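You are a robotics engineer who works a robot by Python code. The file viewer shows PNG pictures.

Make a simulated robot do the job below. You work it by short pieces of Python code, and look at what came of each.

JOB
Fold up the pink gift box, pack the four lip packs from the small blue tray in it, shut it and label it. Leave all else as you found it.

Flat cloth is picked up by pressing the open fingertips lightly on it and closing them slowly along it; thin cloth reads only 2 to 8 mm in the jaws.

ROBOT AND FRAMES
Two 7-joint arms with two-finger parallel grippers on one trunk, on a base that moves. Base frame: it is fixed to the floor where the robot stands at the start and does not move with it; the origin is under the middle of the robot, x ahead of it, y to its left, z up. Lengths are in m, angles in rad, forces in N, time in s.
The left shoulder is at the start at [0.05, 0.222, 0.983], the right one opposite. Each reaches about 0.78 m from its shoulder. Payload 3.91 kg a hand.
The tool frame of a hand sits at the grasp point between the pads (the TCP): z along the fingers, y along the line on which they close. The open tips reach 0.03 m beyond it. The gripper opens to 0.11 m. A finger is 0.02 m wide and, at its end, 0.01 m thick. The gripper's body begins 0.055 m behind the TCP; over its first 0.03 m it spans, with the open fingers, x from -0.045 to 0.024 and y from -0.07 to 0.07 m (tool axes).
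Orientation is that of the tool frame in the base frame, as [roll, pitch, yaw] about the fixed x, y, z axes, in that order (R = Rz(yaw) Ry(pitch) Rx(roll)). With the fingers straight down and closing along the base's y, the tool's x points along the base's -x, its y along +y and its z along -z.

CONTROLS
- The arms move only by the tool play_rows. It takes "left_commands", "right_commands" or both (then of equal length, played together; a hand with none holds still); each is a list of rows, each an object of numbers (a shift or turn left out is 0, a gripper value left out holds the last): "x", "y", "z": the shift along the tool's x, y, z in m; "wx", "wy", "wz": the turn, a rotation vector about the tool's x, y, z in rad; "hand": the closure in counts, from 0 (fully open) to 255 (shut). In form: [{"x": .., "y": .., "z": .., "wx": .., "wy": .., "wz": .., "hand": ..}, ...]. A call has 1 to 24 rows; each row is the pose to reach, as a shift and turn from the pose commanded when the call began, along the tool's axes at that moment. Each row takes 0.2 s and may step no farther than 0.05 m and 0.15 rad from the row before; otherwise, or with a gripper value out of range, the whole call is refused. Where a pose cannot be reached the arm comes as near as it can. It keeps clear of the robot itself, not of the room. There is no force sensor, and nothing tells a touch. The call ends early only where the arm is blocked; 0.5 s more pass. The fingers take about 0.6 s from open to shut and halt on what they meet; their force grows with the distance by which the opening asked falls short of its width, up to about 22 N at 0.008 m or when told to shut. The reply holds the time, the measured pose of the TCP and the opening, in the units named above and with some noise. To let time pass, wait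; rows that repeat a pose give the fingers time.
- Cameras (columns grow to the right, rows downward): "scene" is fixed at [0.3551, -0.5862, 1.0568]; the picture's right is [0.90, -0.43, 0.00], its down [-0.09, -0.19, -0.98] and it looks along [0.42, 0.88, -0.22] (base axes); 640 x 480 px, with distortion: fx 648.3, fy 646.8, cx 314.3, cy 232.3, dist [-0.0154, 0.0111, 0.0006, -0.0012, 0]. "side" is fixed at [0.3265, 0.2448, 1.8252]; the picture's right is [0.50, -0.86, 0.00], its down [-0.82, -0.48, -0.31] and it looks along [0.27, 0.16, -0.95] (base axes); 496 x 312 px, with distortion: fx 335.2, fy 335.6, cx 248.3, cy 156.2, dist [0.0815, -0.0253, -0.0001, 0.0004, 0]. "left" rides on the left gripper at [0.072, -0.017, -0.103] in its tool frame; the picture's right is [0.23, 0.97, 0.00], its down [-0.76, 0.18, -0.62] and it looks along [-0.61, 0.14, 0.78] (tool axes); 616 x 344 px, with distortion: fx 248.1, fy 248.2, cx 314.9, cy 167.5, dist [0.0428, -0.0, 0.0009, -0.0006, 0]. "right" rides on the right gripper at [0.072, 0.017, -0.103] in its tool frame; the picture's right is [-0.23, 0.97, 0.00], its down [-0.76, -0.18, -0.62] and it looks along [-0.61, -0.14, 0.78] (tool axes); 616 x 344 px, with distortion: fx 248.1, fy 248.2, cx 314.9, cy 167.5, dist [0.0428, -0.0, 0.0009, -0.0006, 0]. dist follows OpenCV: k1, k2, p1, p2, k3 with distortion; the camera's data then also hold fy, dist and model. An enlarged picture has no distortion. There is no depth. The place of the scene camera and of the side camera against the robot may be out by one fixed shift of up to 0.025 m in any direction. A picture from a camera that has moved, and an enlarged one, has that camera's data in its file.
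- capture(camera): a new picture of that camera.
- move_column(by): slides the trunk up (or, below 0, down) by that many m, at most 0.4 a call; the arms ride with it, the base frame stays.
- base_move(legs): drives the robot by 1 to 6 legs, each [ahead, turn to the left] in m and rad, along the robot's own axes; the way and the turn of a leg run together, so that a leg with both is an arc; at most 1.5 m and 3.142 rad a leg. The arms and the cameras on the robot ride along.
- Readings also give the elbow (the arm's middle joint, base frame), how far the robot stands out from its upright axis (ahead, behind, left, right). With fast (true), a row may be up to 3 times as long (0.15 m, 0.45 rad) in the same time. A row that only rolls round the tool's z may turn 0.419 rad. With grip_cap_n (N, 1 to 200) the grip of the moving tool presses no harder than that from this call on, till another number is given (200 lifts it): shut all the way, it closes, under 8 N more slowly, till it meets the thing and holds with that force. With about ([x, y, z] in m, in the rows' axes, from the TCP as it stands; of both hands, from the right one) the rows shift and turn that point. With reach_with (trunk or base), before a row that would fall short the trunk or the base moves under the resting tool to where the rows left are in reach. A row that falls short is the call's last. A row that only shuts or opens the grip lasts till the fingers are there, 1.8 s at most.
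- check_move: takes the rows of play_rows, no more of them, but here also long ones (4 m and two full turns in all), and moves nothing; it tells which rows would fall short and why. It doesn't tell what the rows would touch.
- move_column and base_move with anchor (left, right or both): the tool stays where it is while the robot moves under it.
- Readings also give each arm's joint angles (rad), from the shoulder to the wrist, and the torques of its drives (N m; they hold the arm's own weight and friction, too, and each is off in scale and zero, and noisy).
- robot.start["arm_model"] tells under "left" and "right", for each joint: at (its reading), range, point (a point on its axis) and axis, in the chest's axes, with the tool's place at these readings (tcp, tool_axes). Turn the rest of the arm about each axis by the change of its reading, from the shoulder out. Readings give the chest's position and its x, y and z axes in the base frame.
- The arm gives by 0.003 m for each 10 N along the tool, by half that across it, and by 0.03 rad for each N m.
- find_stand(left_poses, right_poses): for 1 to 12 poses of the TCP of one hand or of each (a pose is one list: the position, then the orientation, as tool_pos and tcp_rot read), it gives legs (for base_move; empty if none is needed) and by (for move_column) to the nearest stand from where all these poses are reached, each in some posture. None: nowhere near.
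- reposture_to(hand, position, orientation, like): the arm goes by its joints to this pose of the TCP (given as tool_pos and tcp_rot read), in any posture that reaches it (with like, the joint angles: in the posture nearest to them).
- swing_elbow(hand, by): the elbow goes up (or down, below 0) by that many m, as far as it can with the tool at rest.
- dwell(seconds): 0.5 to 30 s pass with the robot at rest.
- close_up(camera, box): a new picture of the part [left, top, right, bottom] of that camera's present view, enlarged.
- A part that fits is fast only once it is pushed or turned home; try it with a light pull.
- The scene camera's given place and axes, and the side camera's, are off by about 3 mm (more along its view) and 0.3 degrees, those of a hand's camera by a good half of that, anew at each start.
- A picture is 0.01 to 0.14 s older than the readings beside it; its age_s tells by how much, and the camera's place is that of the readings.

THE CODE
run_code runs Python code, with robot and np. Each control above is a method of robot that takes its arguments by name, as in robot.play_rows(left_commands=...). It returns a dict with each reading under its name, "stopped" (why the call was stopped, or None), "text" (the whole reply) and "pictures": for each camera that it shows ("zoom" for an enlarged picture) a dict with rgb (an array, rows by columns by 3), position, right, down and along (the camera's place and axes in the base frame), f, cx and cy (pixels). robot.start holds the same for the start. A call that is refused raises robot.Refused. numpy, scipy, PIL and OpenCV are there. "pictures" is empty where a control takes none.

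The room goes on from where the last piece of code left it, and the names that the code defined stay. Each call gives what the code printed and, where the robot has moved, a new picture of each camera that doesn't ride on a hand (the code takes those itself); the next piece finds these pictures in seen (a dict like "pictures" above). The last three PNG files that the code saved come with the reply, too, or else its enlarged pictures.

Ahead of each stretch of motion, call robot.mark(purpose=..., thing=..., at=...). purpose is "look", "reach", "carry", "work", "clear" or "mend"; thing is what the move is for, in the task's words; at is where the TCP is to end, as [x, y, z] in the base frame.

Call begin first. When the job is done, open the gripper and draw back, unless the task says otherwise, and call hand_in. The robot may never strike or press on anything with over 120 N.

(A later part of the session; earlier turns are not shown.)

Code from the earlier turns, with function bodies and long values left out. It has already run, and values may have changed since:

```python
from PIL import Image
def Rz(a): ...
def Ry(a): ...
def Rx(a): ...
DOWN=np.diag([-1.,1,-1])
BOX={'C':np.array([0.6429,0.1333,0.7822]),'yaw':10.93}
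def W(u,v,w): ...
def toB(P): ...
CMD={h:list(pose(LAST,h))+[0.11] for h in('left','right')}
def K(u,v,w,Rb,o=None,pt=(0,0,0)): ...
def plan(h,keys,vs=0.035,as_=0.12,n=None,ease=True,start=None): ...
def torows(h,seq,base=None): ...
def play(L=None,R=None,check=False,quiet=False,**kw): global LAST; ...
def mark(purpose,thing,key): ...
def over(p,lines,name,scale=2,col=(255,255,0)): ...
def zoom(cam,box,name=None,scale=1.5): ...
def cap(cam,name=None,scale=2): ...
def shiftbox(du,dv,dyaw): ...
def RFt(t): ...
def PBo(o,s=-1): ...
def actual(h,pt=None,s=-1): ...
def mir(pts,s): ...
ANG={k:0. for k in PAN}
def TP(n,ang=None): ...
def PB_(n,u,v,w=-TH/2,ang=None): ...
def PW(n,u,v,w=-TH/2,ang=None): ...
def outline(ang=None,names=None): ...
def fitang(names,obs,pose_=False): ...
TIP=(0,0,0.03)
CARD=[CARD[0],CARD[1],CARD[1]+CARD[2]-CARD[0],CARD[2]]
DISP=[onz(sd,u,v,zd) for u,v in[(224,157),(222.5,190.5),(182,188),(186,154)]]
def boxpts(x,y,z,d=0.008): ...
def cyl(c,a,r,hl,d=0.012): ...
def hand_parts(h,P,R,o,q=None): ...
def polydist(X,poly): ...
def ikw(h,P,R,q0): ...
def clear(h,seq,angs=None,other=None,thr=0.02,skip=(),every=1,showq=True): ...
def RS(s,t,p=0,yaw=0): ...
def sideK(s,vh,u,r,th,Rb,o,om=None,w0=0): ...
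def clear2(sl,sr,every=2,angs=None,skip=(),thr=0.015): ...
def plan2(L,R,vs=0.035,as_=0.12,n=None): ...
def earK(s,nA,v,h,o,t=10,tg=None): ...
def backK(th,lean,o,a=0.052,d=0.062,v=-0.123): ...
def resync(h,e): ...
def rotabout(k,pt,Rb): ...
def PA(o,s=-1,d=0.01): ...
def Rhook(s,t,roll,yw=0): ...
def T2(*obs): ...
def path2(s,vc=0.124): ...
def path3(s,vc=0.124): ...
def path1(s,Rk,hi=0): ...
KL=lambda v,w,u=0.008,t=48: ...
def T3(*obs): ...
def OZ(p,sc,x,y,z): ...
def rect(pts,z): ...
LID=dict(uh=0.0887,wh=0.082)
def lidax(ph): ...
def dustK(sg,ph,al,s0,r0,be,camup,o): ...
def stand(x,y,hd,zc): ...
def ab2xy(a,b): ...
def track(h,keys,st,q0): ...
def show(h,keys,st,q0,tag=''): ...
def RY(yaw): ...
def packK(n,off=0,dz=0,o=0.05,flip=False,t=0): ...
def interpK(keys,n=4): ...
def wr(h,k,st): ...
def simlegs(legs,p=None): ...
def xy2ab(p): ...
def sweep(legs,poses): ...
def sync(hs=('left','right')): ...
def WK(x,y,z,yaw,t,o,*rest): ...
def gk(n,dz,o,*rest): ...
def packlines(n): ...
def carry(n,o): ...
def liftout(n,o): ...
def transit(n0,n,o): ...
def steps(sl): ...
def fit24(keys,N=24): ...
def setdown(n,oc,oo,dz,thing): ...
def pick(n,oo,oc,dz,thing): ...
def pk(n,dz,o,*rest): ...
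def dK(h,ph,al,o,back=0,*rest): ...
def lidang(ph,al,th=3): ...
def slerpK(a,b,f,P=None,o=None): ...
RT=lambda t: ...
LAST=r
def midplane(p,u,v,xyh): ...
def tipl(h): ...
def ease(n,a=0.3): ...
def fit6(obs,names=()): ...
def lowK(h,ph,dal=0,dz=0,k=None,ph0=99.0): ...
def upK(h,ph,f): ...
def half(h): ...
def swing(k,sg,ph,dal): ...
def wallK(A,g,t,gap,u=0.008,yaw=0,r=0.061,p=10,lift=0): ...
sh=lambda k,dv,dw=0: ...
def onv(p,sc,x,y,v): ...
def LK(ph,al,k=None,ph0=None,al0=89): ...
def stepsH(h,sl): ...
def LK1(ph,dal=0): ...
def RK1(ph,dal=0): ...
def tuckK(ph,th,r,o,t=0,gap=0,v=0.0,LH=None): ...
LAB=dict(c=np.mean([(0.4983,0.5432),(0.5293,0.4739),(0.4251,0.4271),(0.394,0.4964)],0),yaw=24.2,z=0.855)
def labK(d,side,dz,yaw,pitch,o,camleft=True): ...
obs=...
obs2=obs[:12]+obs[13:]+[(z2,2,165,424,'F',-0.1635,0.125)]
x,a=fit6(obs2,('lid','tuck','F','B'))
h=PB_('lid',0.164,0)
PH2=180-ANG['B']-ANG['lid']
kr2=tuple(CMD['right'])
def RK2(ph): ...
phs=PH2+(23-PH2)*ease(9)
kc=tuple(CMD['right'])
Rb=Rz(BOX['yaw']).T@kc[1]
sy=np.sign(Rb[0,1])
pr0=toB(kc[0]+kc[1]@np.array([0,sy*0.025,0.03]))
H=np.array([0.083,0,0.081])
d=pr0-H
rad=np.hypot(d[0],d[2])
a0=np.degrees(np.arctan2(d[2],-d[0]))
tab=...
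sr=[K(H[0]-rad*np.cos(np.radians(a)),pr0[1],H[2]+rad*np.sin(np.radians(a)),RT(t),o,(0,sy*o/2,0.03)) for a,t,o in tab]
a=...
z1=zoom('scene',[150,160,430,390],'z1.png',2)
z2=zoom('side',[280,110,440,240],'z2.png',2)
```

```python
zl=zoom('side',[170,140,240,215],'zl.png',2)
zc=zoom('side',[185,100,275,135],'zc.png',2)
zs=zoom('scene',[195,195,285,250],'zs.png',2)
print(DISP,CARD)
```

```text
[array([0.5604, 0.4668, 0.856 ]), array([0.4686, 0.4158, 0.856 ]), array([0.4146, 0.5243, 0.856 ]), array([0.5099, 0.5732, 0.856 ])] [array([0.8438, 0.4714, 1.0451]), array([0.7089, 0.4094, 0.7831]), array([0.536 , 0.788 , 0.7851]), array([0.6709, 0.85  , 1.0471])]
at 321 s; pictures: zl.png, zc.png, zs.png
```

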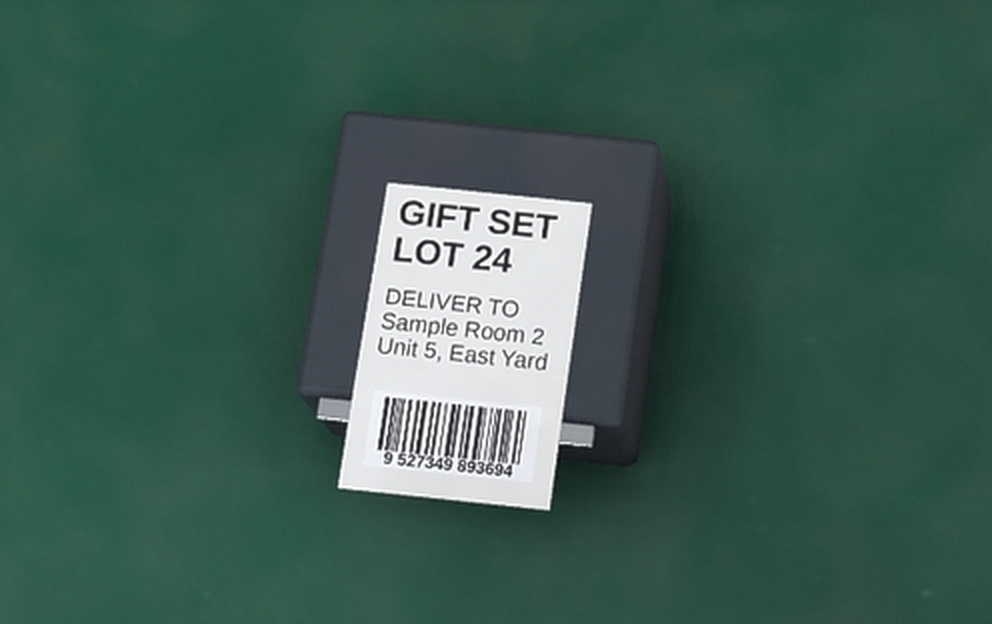

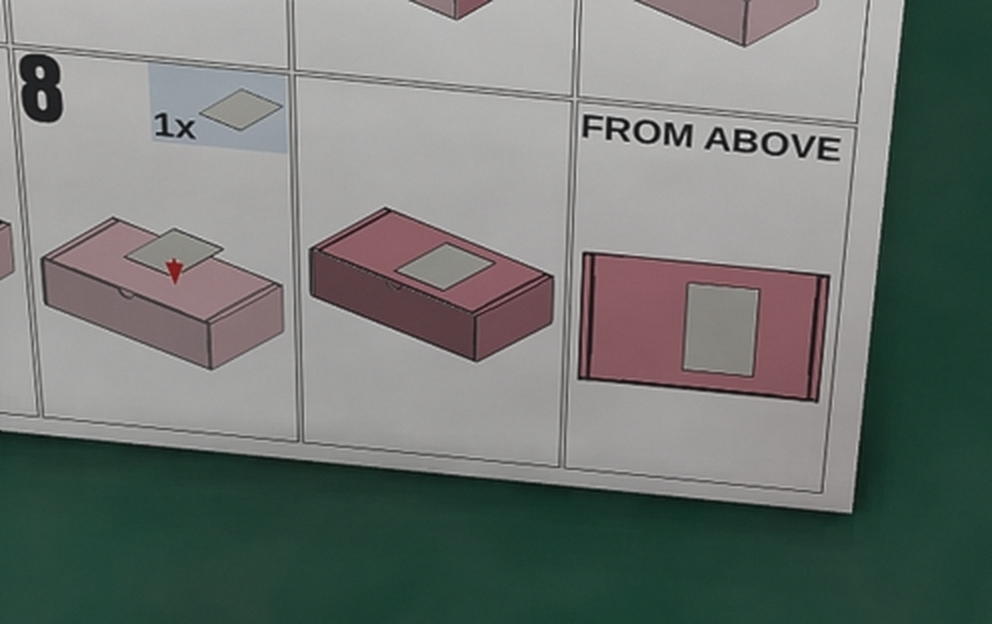

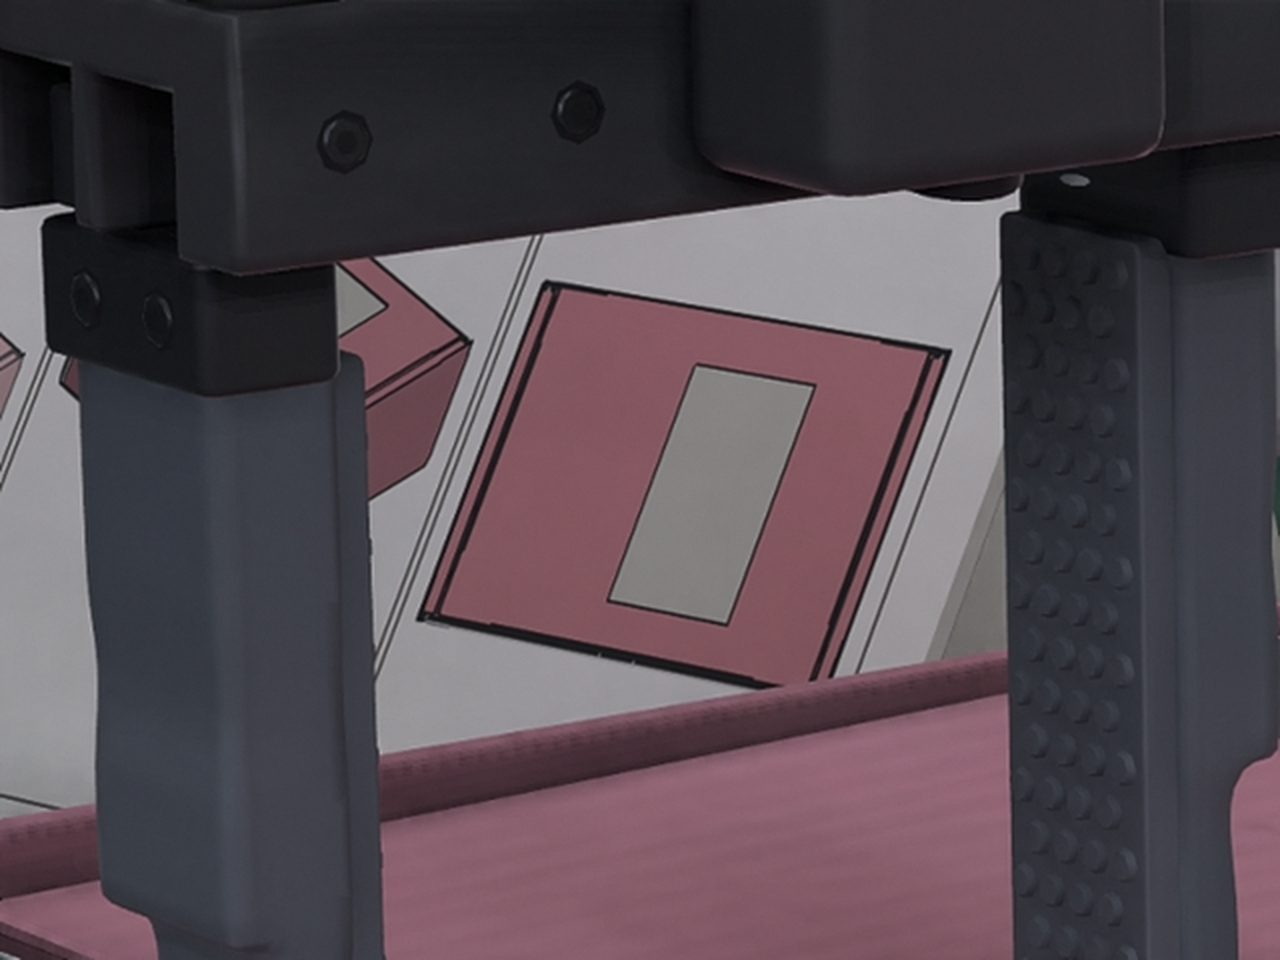

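```python
cor=[OZ(zl,2,x,y,0.855) for x,y in[(388,183),(593,203),(550,510),(338,488)]]; print(np.round(cor,4))
print('bar',np.round([OZ(zl,2,x,y,0.853) for x,y in[(317,416),(593,447),(594,426)]],4))
def placeK(g,u=0.003,v=-0.021,w=0.081,gam=10,yaw=0):
    "hand pose with the label (grip g: hand in label frame) far edge on the lid, tilted gam"
    Rl=Rz(BOX['yaw']+yaw)@Ry(gam); far=W(u+0.057,v,w); c=far-Rl@np.array([0.057,0,0])
    return (c+Rl@g[0],Rl@g[1],0.0)
def gripof(k):
    Rl=Rz(LAB['yaw']); c=np.r_[LAB['c'],LAB['z']]; return (Rl.T@(k[0]-c),Rl.T@k[1])
q0=np.array(LAST['left_joint angles'])
for yaw in(0,-15,-25,-35):
    k=labK(0.016,0.0,0,yaw,0,0.03); pre=(k[0]-k[1][:,2]*0.045,k[1],0.03); kp=placeK(gripof(k)); up=(k[0]-k[1][:,2]*0.02+[0,0,0.04],k[1],0)
    q=q0.copy(); st=tuple(CMD['left']); out=[]
    for kk in(pre,k,up,(kp[0]+[0,0,0.04],kp[1],0),kp,(kp[0]-kp[1][:,2]*0.05,kp[1],0)):
        em=0
        for p in plan('left',[kk],0.02,0.08,start=st): q,e,er=ikw('left',p[0],p[1],q); em=max(em,e)
        st=kk; out.append('%s %.3f'%(q.round(2),em))
    print(yaw,'\n  '+'\n  '.join(out))
    c=robot.check_move(left_commands=torows('left',[pre,k,up,(kp[0]+[0,0,0.04],kp[1],0.03),kp,(kp[0]-kp[1][:,2]*0.05,kp[1],0.03)])[0]); print(c['text'])
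```

```text
[[0.4979 0.5432 0.855 ]
 [0.5293 0.4738 0.855 ]
 [0.4249 0.427  0.855 ]
 [0.3937 0.4964 0.855 ]]
bar [[0.4119 0.5179 0.853 ]
 [0.4521 0.4262 0.853 ]
 [0.4588 0.4299 0.853 ]]
0 
  [ 0.46  0.94 -2.    2.26 -1.31 -2.    0.35] 0.000
  [ 0.55  0.98 -1.94  2.24 -1.18 -1.89  0.41] 0.000
  [ 0.55  1.02 -1.96  2.4  -1.25 -1.94  0.28] 0.000
  [ 0.76 -0.25 -1.51  1.44 -0.66 -1.68 -0.12] 0.000
  [ 0.71 -0.25 -1.55  1.34 -0.69 -1.62 -0.02] 0.000
  [ 0.66 -0.26 -1.61  1.46 -0.73 -1.76 -0.06] 0.000
left hand would fall short: row 1, 2, 3, 4 (row 1: the arm would meet the robot's body; short by 0.241 m and 1.553 rad; another posture of the arm reaches the last pose; with reach_with the robot looks for a place from which the rows are in reach)
-15 
  [ 0.73  1.11 -2.35  2.26 -1.41 -1.81  0.57] 0.000
  [ 0.83  1.11 -2.28  2.24 -1.29 -1.7   0.6 ] 0.000
  [ 0.85  1.22 -2.33  2.4  -1.36 -1.69  0.51] 0.000
  [ 0.95 -0.06 -1.67  1.66 -0.45 -1.54  0.03] 0.000
  [ 0.9  -0.07 -1.72  1.57 -0.51 -1.49  0.11] 0.000
  [ 0.86 -0.05 -1.77  1.73 -0.55 -1.64  0.07] 0.000
left hand would fall short: row 1, 2, 3, 4 (row 1: the arm would meet the robot's body; short by 0.261 m and 1.571 rad; another posture of the arm reaches the last pose; with reach_with the robot looks for a place from which the rows are in reach)
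-25 
  [ 0.88  1.26 -2.48  2.22 -1.54 -1.61  0.72] 0.000
  [ 0.96  1.22 -2.41  2.2  -1.42 -1.51  0.73] 0.000
  [ 1.01  1.39 -2.45  2.36 -1.5  -1.44  0.68] 0.000
  [ 1.07  0.05 -1.76  1.76 -0.39 -1.38  0.14] 0.000
  [ 1.01  0.04 -1.82  1.67 -0.47 -1.34  0.22] 0.000
  [ 0.98  0.08 -1.85  1.85 -0.51 -1.48  0.17] 0.000
left hand would fall short: row 1, 2, 3, 4 (row 1: the arm would meet the robot's body; short by 0.272 m and 1.588 rad; another posture of the arm reaches the last pose; with reach_with the robot looks for a place from which the rows are in reach)
-35 
  [ 1.01  1.4  -2.53  2.15 -1.73 -1.38  0.92] 0.000
  [ 1.06  1.32 -2.46  2.15 -1.6  -1.31  0.89] 0.000
  [ 1.11  1.55 -2.47  2.3  -1.7  -1.17  0.9 ] 0.000
  [ 1.17  0.15 -1.84  1.82 -0.4  -1.19  0.26] 0.000
  [ 1.1   0.13 -1.89  1.72 -0.5  -1.15  0.33] 0.000
  [ 1.08  0.21 -1.93  1.92 -0.54 -1.28  0.29] 0.000
left hand would fall short: row 1, 2, 3, 4 (row 1: the arm would meet the robot's body; short by 0.282 m and 1.623 rad; another posture of the arm reaches the last pose; with reach_with the robot looks for a place from which the rows are in reach)
at 321 s; pictures: scene, side
```

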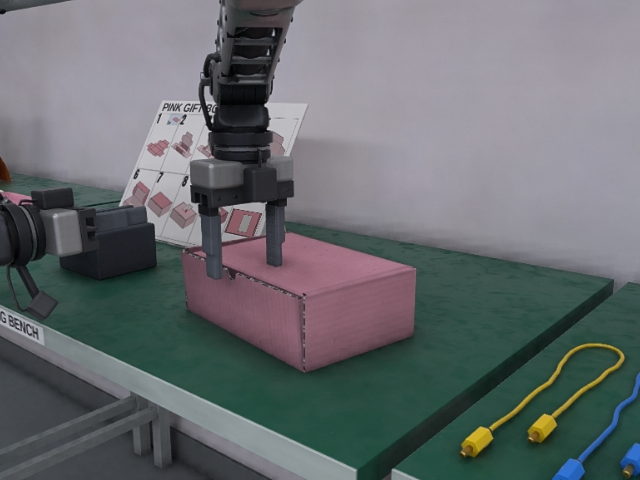

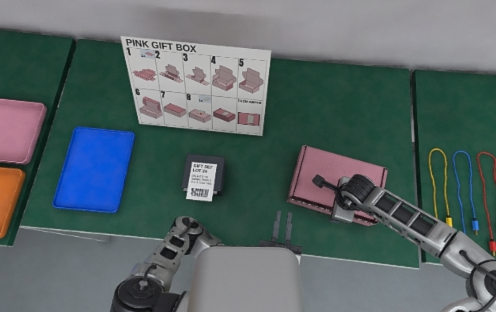

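```python
Cc=np.array(LAST['chest position']);Mc=np.array(LAST['chest axes']).T
def wristR(k): return (Mc.T@(k[0]-k[1][:,2]*0.19-Cc)).round(3)
def HK(wa,wl,z,yaw,roll,o,pitch=0):
    "left hand by its wrist centre (ahead, left of the chest), world yaw; roll 0: camera left, 90: camera down"
    R=Rz(yaw)@Ry(pitch)@Rx(-roll)@np.c_[[0,1,0],[0,0,1],[1,0,0]]
    w=Cc+Mc@np.array([wa,wl,0]); w[2]=z
    return (w+R[:,2]*0.19,R,o)
kc=tuple(CMD['left']); print(wristR(kc),kc[1].round(2),HK(0,0,0,21,90,0)[1].round(2))
GY=-12
kG=labK(0.016,0.0,0,GY,0,0.03); pre=(kG[0]-kG[1][:,2]*0.048,kG[1],0.03); print(wristR(pre),wristR(kG))
for via in([HK(0.165,0.07,0.915,8,60,0.02),HK(0.15,0.17,0.90,-8,25,0.025),HK(0.075,0.235,0.87,2,5,0.03)],
           [HK(0.18,0.07,0.915,8,60,0.02),HK(0.165,0.19,0.90,-12,25,0.025),HK(0.075,0.25,0.87,0,5,0.03)]):
    sl=plan('left',via+[pre],0.03,0.12); print(len(sl),stepsH('left',sl))
    print(np.array([s[0]+s[1]@np.array(TIP) for s in sl]).round(3)[::2])
    print(robot.check_move(left_commands=torows('left',sl[:24])[0])['text'])
```

```text
[ 0.141 -0.038 -0.223] [[ 0.04 -0.36  0.93]
 [-0.06  0.93  0.36]
 [-1.   -0.07  0.02]] [[-0.   -0.36  0.93]
 [ 0.    0.93  0.36]
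 [-1.    0.    0.  ]]
[ 0.062  0.245 -0.284] [ 0.11   0.246 -0.284]
20 (np.float64(0.028), 0.134)
[[0.503 0.238 0.92 ]
 [0.51  0.257 0.919]
 [0.513 0.275 0.917]
 [0.514 0.291 0.915]
 [0.509 0.302 0.911]
 [0.496 0.31  0.906]
 [0.478 0.327 0.899]
 [0.442 0.361 0.887]
 [0.405 0.4   0.874]
 [0.385 0.438 0.862]]
every row is in reach
21 (np.float64(0.03), 0.139)
[[0.506 0.238 0.92 ]
 [0.518 0.258 0.919]
 [0.526 0.276 0.917]
 [0.529 0.293 0.915]
 [0.524 0.305 0.912]
 [0.509 0.315 0.907]
 [0.49  0.33  0.9  ]
 [0.454 0.361 0.89 ]
 [0.411 0.399 0.877]
 [0.389 0.43  0.866]
 [0.377 0.458 0.855]]
every row is in reach
at 321 s; pictures: scene, side
```

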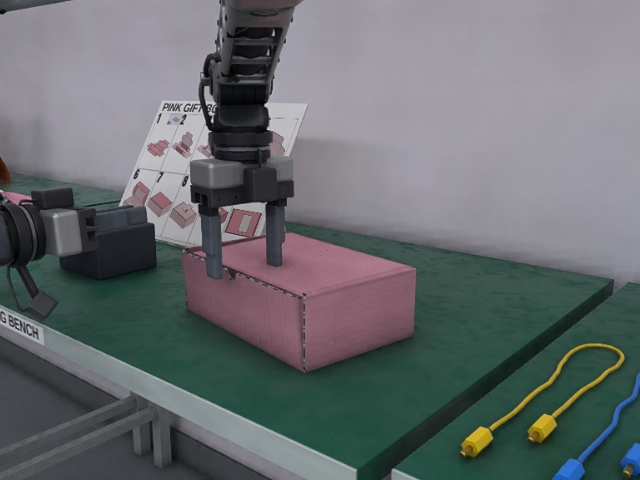

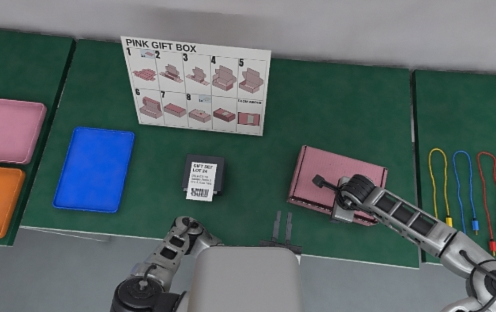

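```python
LABP=[np.array(c) for c in cor]
DS=[np.array(p) for p in DISP]
faces={'top':DS,'label':LABP}
for i in range(4):
    a,b=DS[i],DS[(i+1)%4]; faces['s%d'%i]=[a,b,np.r_[b[:2],0.78],np.r_[a[:2],0.78]]
def clrL(sl,extra=None):
    q=np.array(LAST['left_joint angles'])
    for i,(P,R,o) in enumerate([s[:3] for s in sl]):
        q,e,er=ikw('left',P,R,q); parts=hand_parts('left',P,R,o,q)
        ds=sorted((polydist(X,f),pn,fn) for pn,X in parts.items() for fn,f in (extra or faces).items())[:2]
        zt=min((X[:,2].min()-0.7797,pn) for pn,X in parts.items())
        print(i,q.round(2),'%.3f'%e,' '.join('%s-%s %.0f'%(pn,fn,d*1000) for d,pn,fn in ds),'low %s %.0f'%(zt[1],zt[0]*1000))
via=[HK(0.16,0.07,0.912,10,58,0.02),HK(0.14,0.165,0.895,-3,22,0.026),HK(0.072,0.232,0.866,4,3,0.03)]
sl=plan('left',via+[(*pre,0.02)],0.03,0.12); print(len(sl),stepsH('left',sl))
clrL(sl)
print(robot.check_move(left_commands=torows('left',sl[:24])[0])['text'])
```

```text
21 (np.float64(0.029), 0.126)
0 [ 0.59  0.18 -1.73  2.02 -1.09 -2.    1.4 ] 0.000 forearm-label 25 forearm-s1 48 low forearm 26
1 [ 0.62  0.23 -1.75  2.05 -1.07 -1.98  1.34] 0.000 forearm-label 26 forearm-s1 44 low forearm 32
2 [ 0.64  0.28 -1.77  2.09 -1.05 -1.96  1.29] 0.000 forearm-label 28 forearm-top 44 low cam 32
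3 [ 0.67  0.33 -1.79  2.12 -1.03 -1.94  1.24] 0.000 forearm-label 31 forearm-s1 47 low cam 30
4 [ 0.7   0.38 -1.81  2.16 -1.01 -1.91  1.18] 0.000 forearm-label 40 forearm-top 50 low cam 29
5 [ 0.72  0.43 -1.84  2.19 -0.99 -1.89  1.12] 0.000 forearm-label 45 forearm-s2 58 low cam 29
6 [ 0.75  0.49 -1.87  2.22 -0.97 -1.86  1.07] 0.000 forearm-label 49 forearm-s1 66 low cam 30
7 [ 0.79  0.54 -1.9   2.25 -0.96 -1.83  1.01] 0.000 forearm-label 53 forearm-s1 72 low cam 32
8 [ 0.82  0.59 -1.95  2.27 -0.96 -1.78  0.94] 0.000 forearm-label 57 forearm-s2 77 low cam 34
9 [ 0.86  0.64 -2.01  2.29 -0.99 -1.74  0.88] 0.000 forearm-label 65 cam-label 73 low cam 36
10 [ 0.89  0.7  -2.07  2.31 -1.02 -1.7   0.81] 0.000 cam-label 64 forearm-label 76 low cam 39
11 [ 0.91  0.74 -2.13  2.33 -1.06 -1.66  0.75] 0.000 cam-label 61 body-label 88 low cam 43
12 [ 0.93  0.78 -2.18  2.34 -1.1  -1.65  0.7 ] 0.000 cam-label 61 body-label 81 low cam 46
13 [ 0.92  0.83 -2.23  2.34 -1.15 -1.67  0.65] 0.000 cam-label 67 fingers-top 67 low cam 47
14 [ 0.9   0.88 -2.29  2.35 -1.23 -1.7   0.6 ] 0.000 fingers-top 53 fingers-s0 53 low wrist 42
15 [ 0.86  0.93 -2.35  2.34 -1.3  -1.74  0.56] 0.000 fingers-label 37 fingers-s1 52 low wrist 35
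16 [ 0.83  0.97 -2.39  2.32 -1.36 -1.78  0.53] 0.000 fingers-label 26 fingers-s1 60 low wrist 29
17 [ 0.81  1.   -2.41  2.31 -1.39 -1.81  0.52] 0.000 fingers-label 30 fingers-s1 63 low wrist 24
18 [ 0.79  1.02 -2.41  2.29 -1.39 -1.85  0.51] 0.000 fingers-label 31 fingers-s1 63 low wrist 20
19 [ 0.77  1.03 -2.4   2.28 -1.38 -1.88  0.52] 0.000 fingers-label 32 fingers-s1 63 low wrist 17
20 [ 0.75  1.04 -2.39  2.26 -1.36 -1.92  0.53] 0.000 fingers-label 32 fingers-s1 60 low wrist 14
every row is in reach
at 321 s; pictures: scene, side
```

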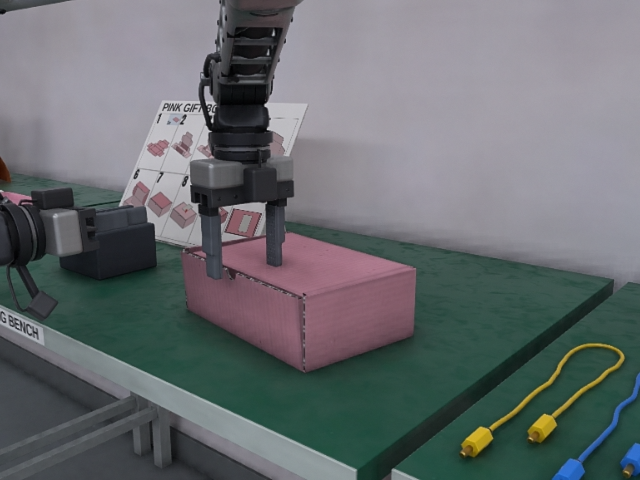

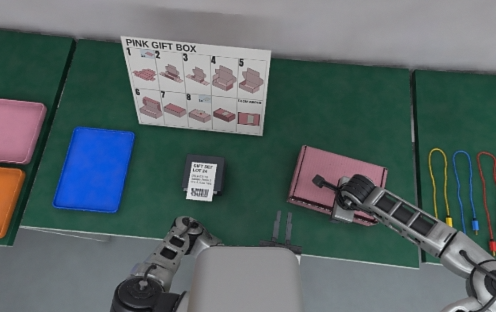

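```python
kr=tuple(CMD['right']); RB=Rz(-180)@DOWN
kW=K(0.045,-0.021,0.15,RB,0.03,TIP)
up=plan('right',[(kr[0]+[0,0,0.02],kr[1],0.072,0.01),kW],0.03,0.14)
sl2=sl+[sl[-1]]*3
sr=[kr]*(len(sl2)-len(up))+up; print(len(up),len(sr),stepsH('right',sr))
c=robot.check_move(left_commands=torows('left',sl2)[0],right_commands=torows('right',sr)[0]); print(c['text'])
if c['text'].startswith('every'):
    mark('reach','label',sl[-1])
    r=play(sl2,sr)
    z1=zoom('scene',[150,160,430,390],'z1.png',2)
    z3=zoom('scene',[0,180,170,300],'z3.png',2)
    pl=cap('left','pl.png',2)
    over(pl,[LABP+LABP[:1],DS+DS[:1]]+tipl('left'),'plo.png',2)
    Image.open('z1.png').save('z1b.png')
```

```text
16 24 (np.float64(0.013), 0.176)
every row is in reach
Traceback (most recent call last):
  File "code181", line 9, in <module>
    r=play(sl2,sr)
  File "code14", line 57, in play
    r=robot.play_rows(**args,**kw); LAST=r
Refused: row 19 steps farther than a row can; nothing moved
at 321 s; pictures: scene, side
```

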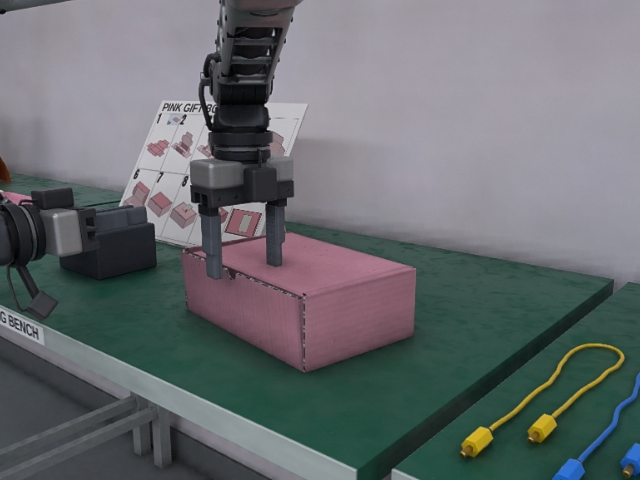

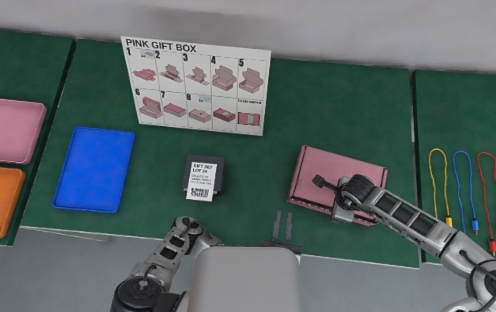

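```python
up=plan('right',[(kr[0]+[0,0,0.02],kr[1],0.072,0.01),kW],0.03,0.11)
sl2=plan('left',via+[(*pre,0.02)],0.03,0.12,n=24)
sr=[kr]*(24-len(up))+up; print(len(up),len(sr),stepsH('right',sr),stepsH('left',sl2))
if stepsH('right',sr)[1]<0.149:
    mark('reach','label',sl2[-1])
    r=play(sl2,sr)
    z3=zoom('scene',[0,180,170,300],'z3.png',2)
    pl=cap('left',None,2)
    over(pl,[LABP+LABP[:1],DS+DS[:1]]+tipl('left'),'plo.png',2)
    z1=zoom('scene',[150,160,430,390],'z1.png',2)
```

```text
20 24 (np.float64(0.01), 0.138) (np.float64(0.025), 0.111)
t 326.5 stopped None chest z 1.1407
L box [-0.2292  0.3906  0.0709] err_mm [ 1.   2.9 -1.6] rot_err [ 0.005  0.001 -0.007] grip 0.0302 q [ 0.4   1.16 -1.97  2.25 -1.46 -1.71  0.51] tq [ 1.7  4.8  2.5  3.1 -1.1 -0.4  0.1]
R box [ 0.0458 -0.0237  0.182 ] err_mm [ 0.8 -2.7  2. ] rot_err [ 0.008  0.007 -0.004] grip 0.0300 q [ 1.9   0.38 -2.12  1.22 -1.12  1.31  0.65] tq [11.2  1.   4.6 -2.6 -0.3 -0.1 -0.1]
at 327 s; pictures: scene, side, z3.png, plo.png, z1.png
```

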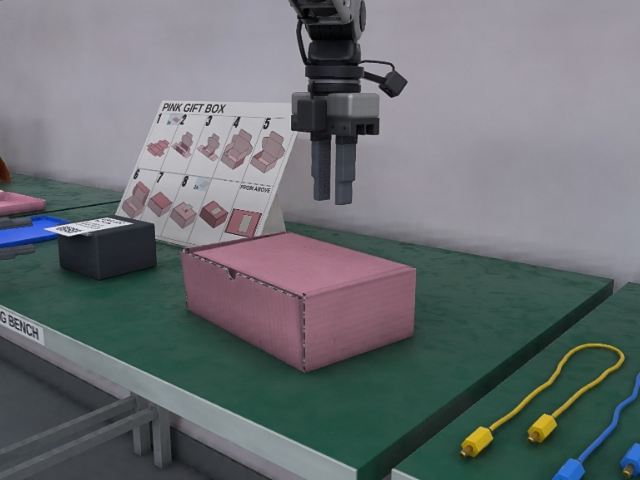

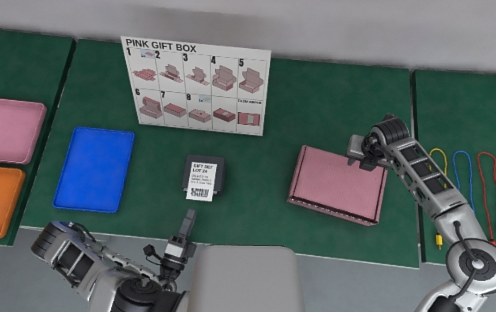

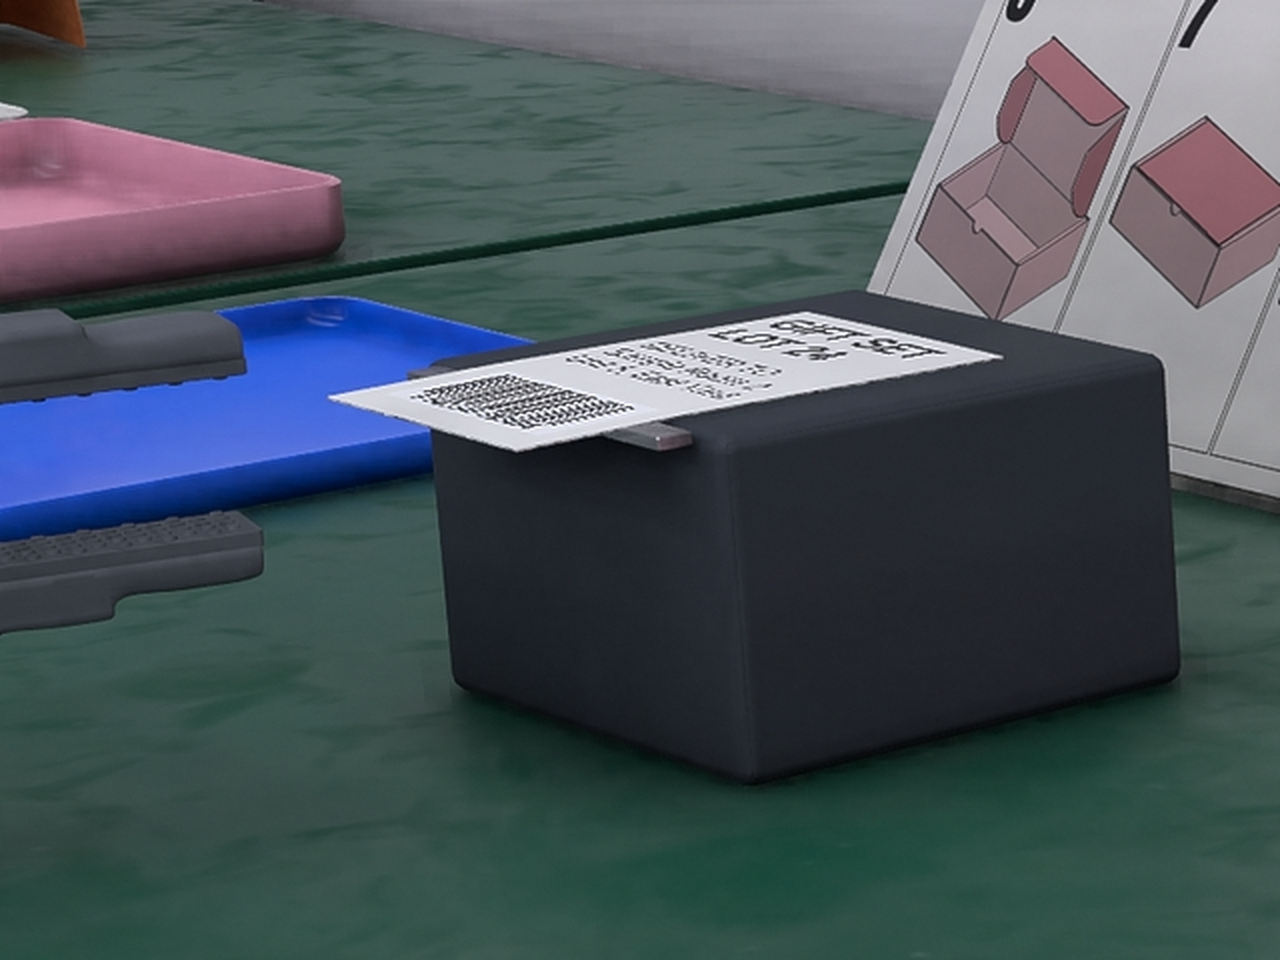

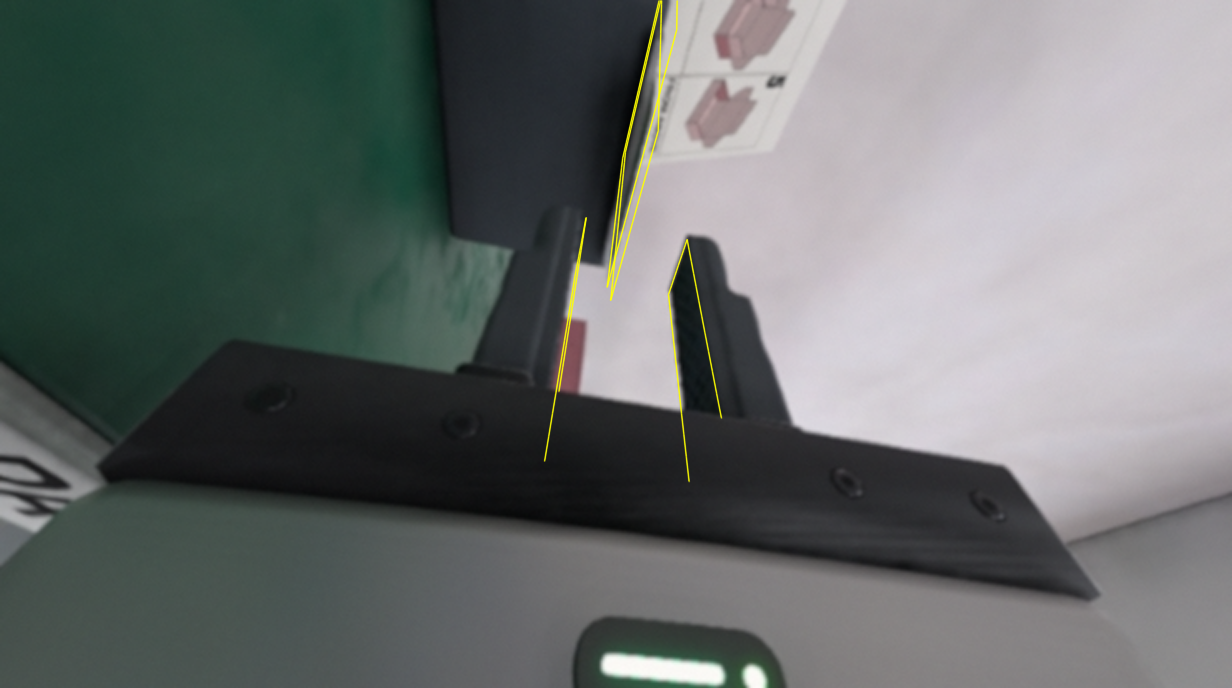

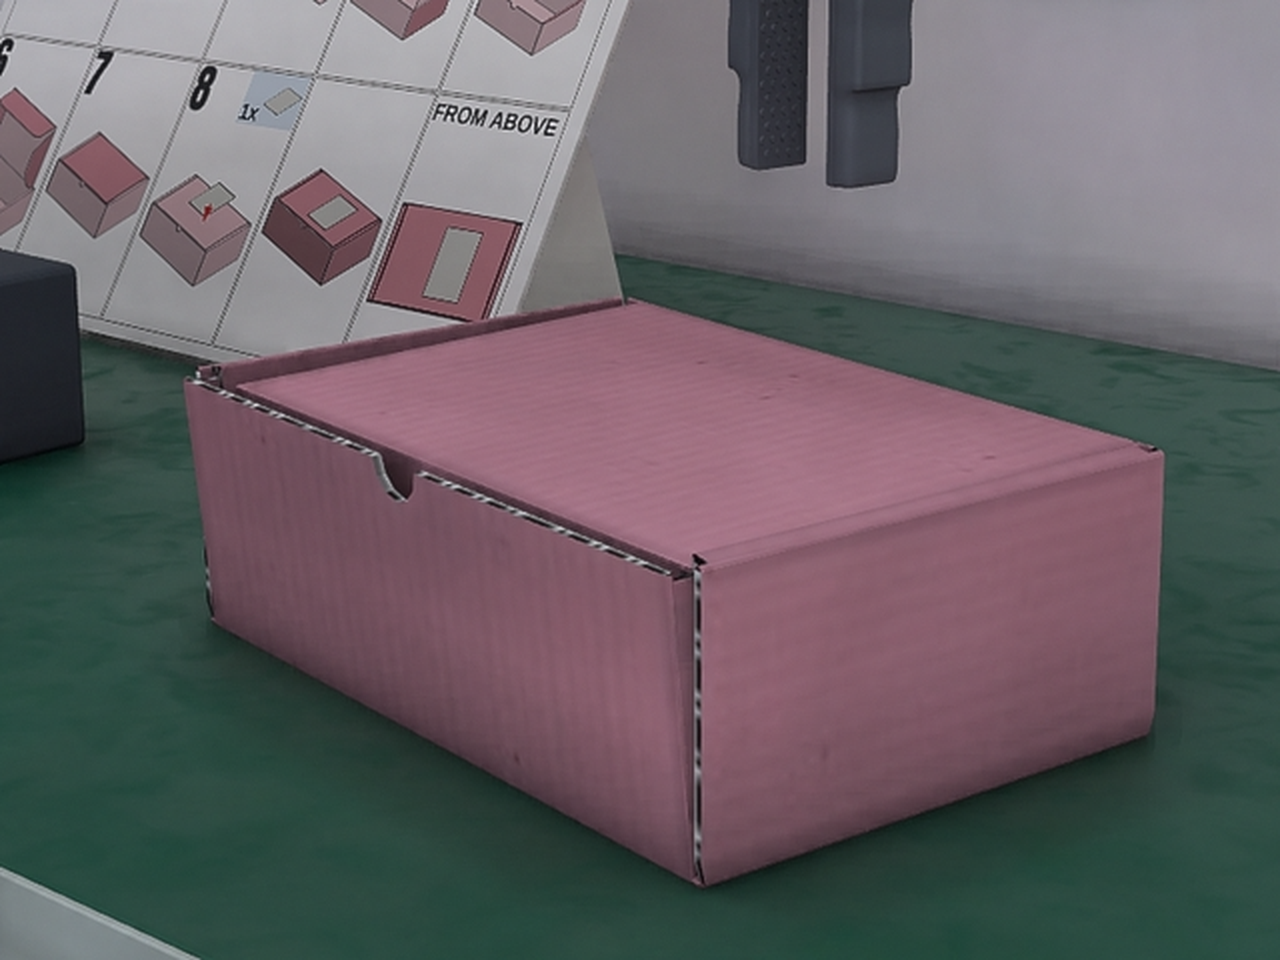

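```python
zh=zoom('left',[250,0,390,160],'zh.png',2)
over(zh,[LABP+LABP[:1]]+tipl('left'),'zho.png',2)
over(z3,[LABP+LABP[:1]]+tipl('left'),'z3o.png',2)
zl2=zoom('side',[160,165,230,235],None,2)
for pt_s,pt_d in [((329,397),(338,488)),((523,451),(550,510)),((1003,357),(593,203)),((809,311),(388,183))]:
    print(T3([(z3,2,*pt_s),(zl,2,*pt_d)]) if False else '', end='')
```

```text
at 327 s; pictures: zh.png, zho.png, z3o.png
```

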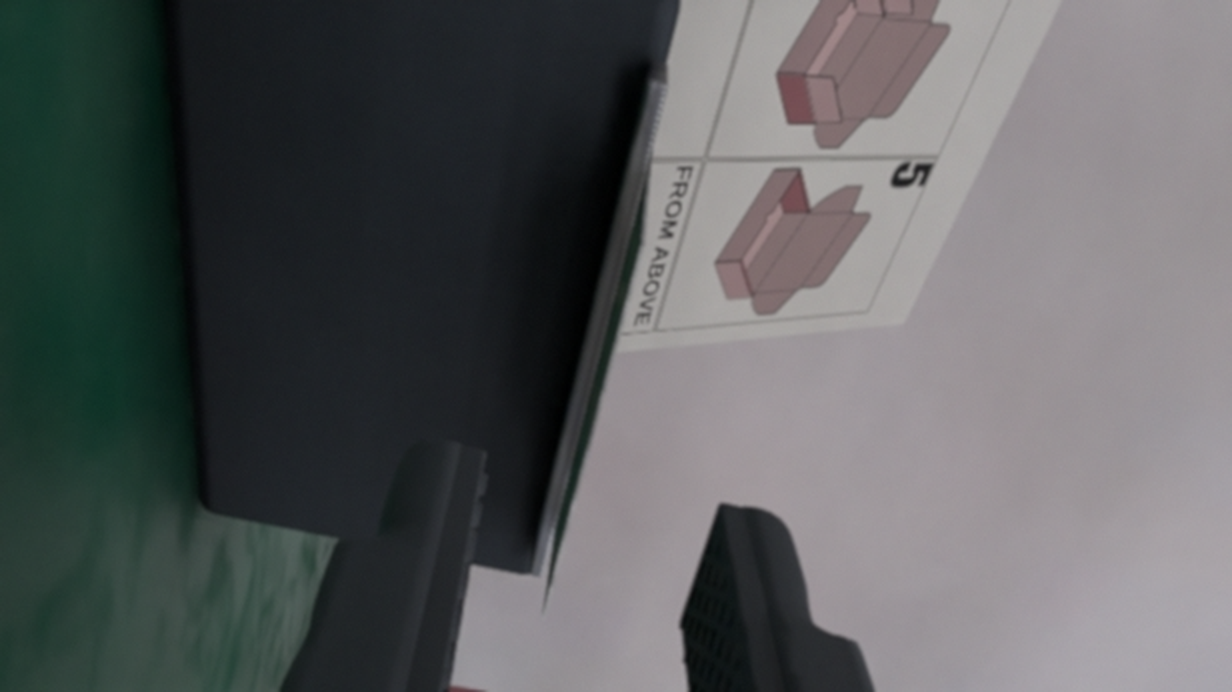

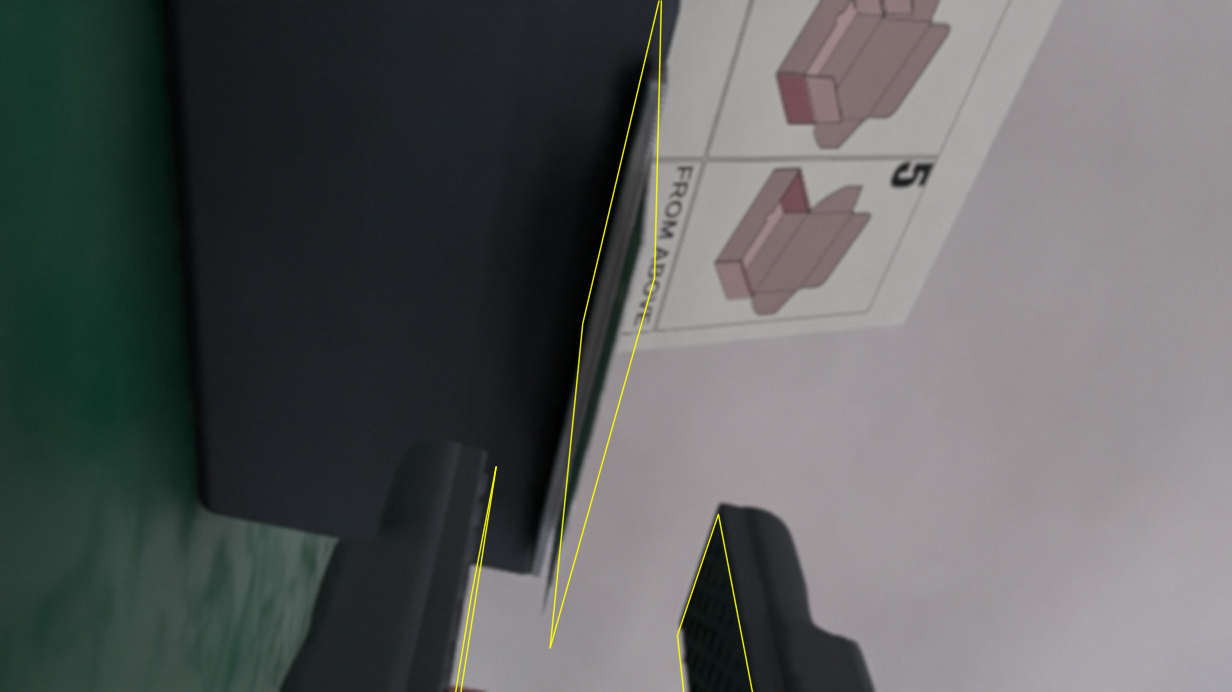

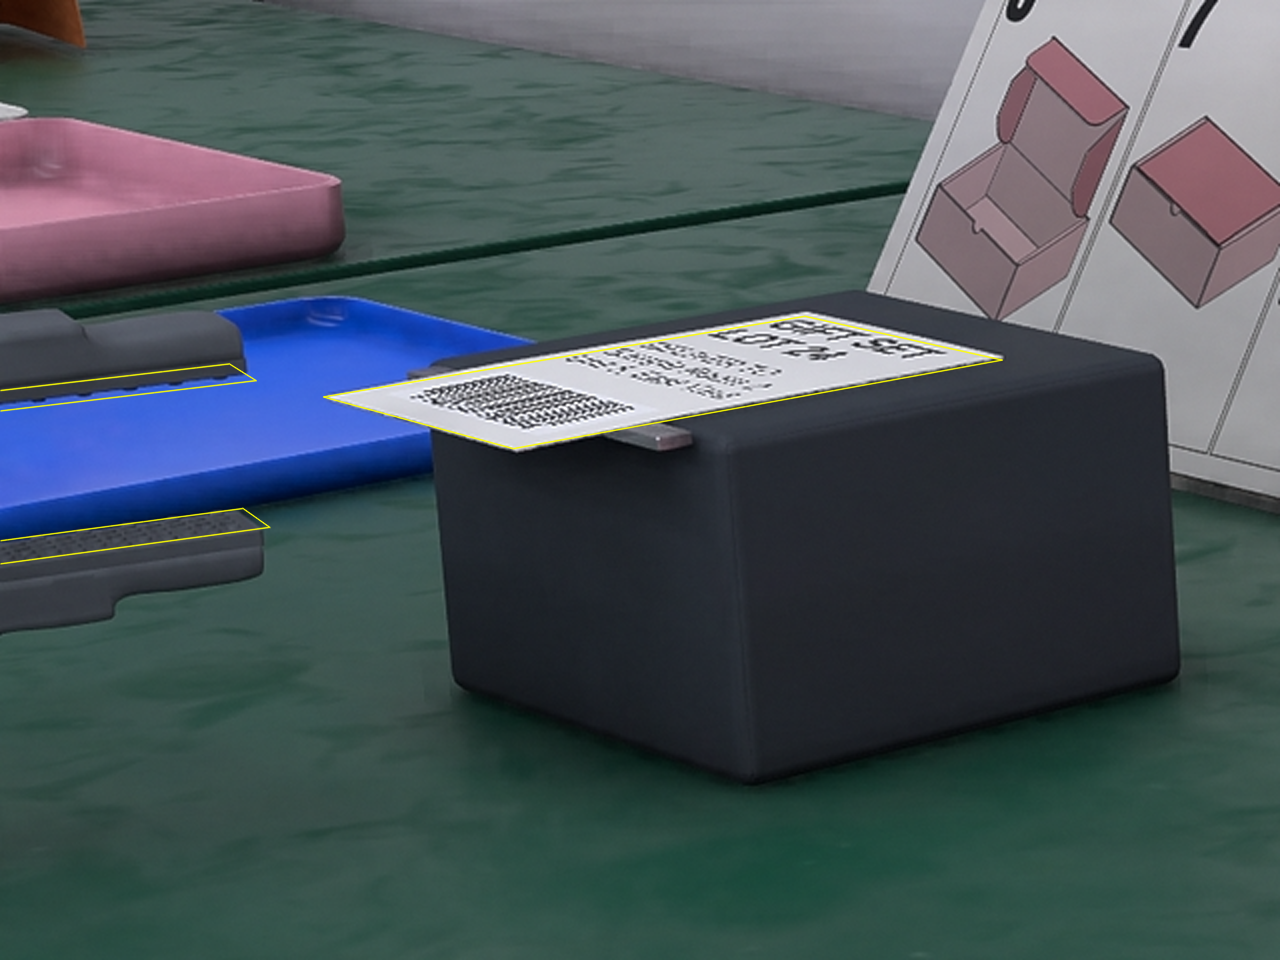

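```python
kG2=(kG[0]+np.array([0.003,0.0005,0.0]),kG[1],0.018)
sl=plan('left',[kG2],0.012,0.1); sl=sl+[sl[-1],(kG2[0],kG2[1],0.0)]
print(len(sl))
c=robot.check_move(left_commands=torows('left',sl)[0]); print(c['text'])
mark('reach','label',kG2)
r=play(sl)
z3=zoom('scene',[0,180,170,300],'z3.png',2)
zl2=zoom('side',[165,145,240,225],'zl2.png',2)
pl=cap('left','pl.png',2)
```

```text
8
every row is in reach
t 328.6 stopped None chest z 1.1407
L box [-0.1784  0.3886  0.0721] err_mm [ 0.8  2.3 -0.4] rot_err [ 0.003 -0.004 -0.005] grip 0.0000 q [ 0.49  1.16 -1.88  2.23 -1.32 -1.59  0.53] tq [ 3.4  4.4  2.8  3.  -1.2 -0.3  0.1]
R box [ 0.0456 -0.0237  0.1821] err_mm [ 0.6 -2.7  2.1] rot_err [0.006 0.005 0.001] grip 0.0300 q [ 1.9   0.38 -2.12  1.22 -1.12  1.3   0.65] tq [11.1  1.3  4.8 -2.8 -0.2 -0.1 -0.1]
at 329 s; pictures: scene, side, z3.png, zl2.png, pl.png
```

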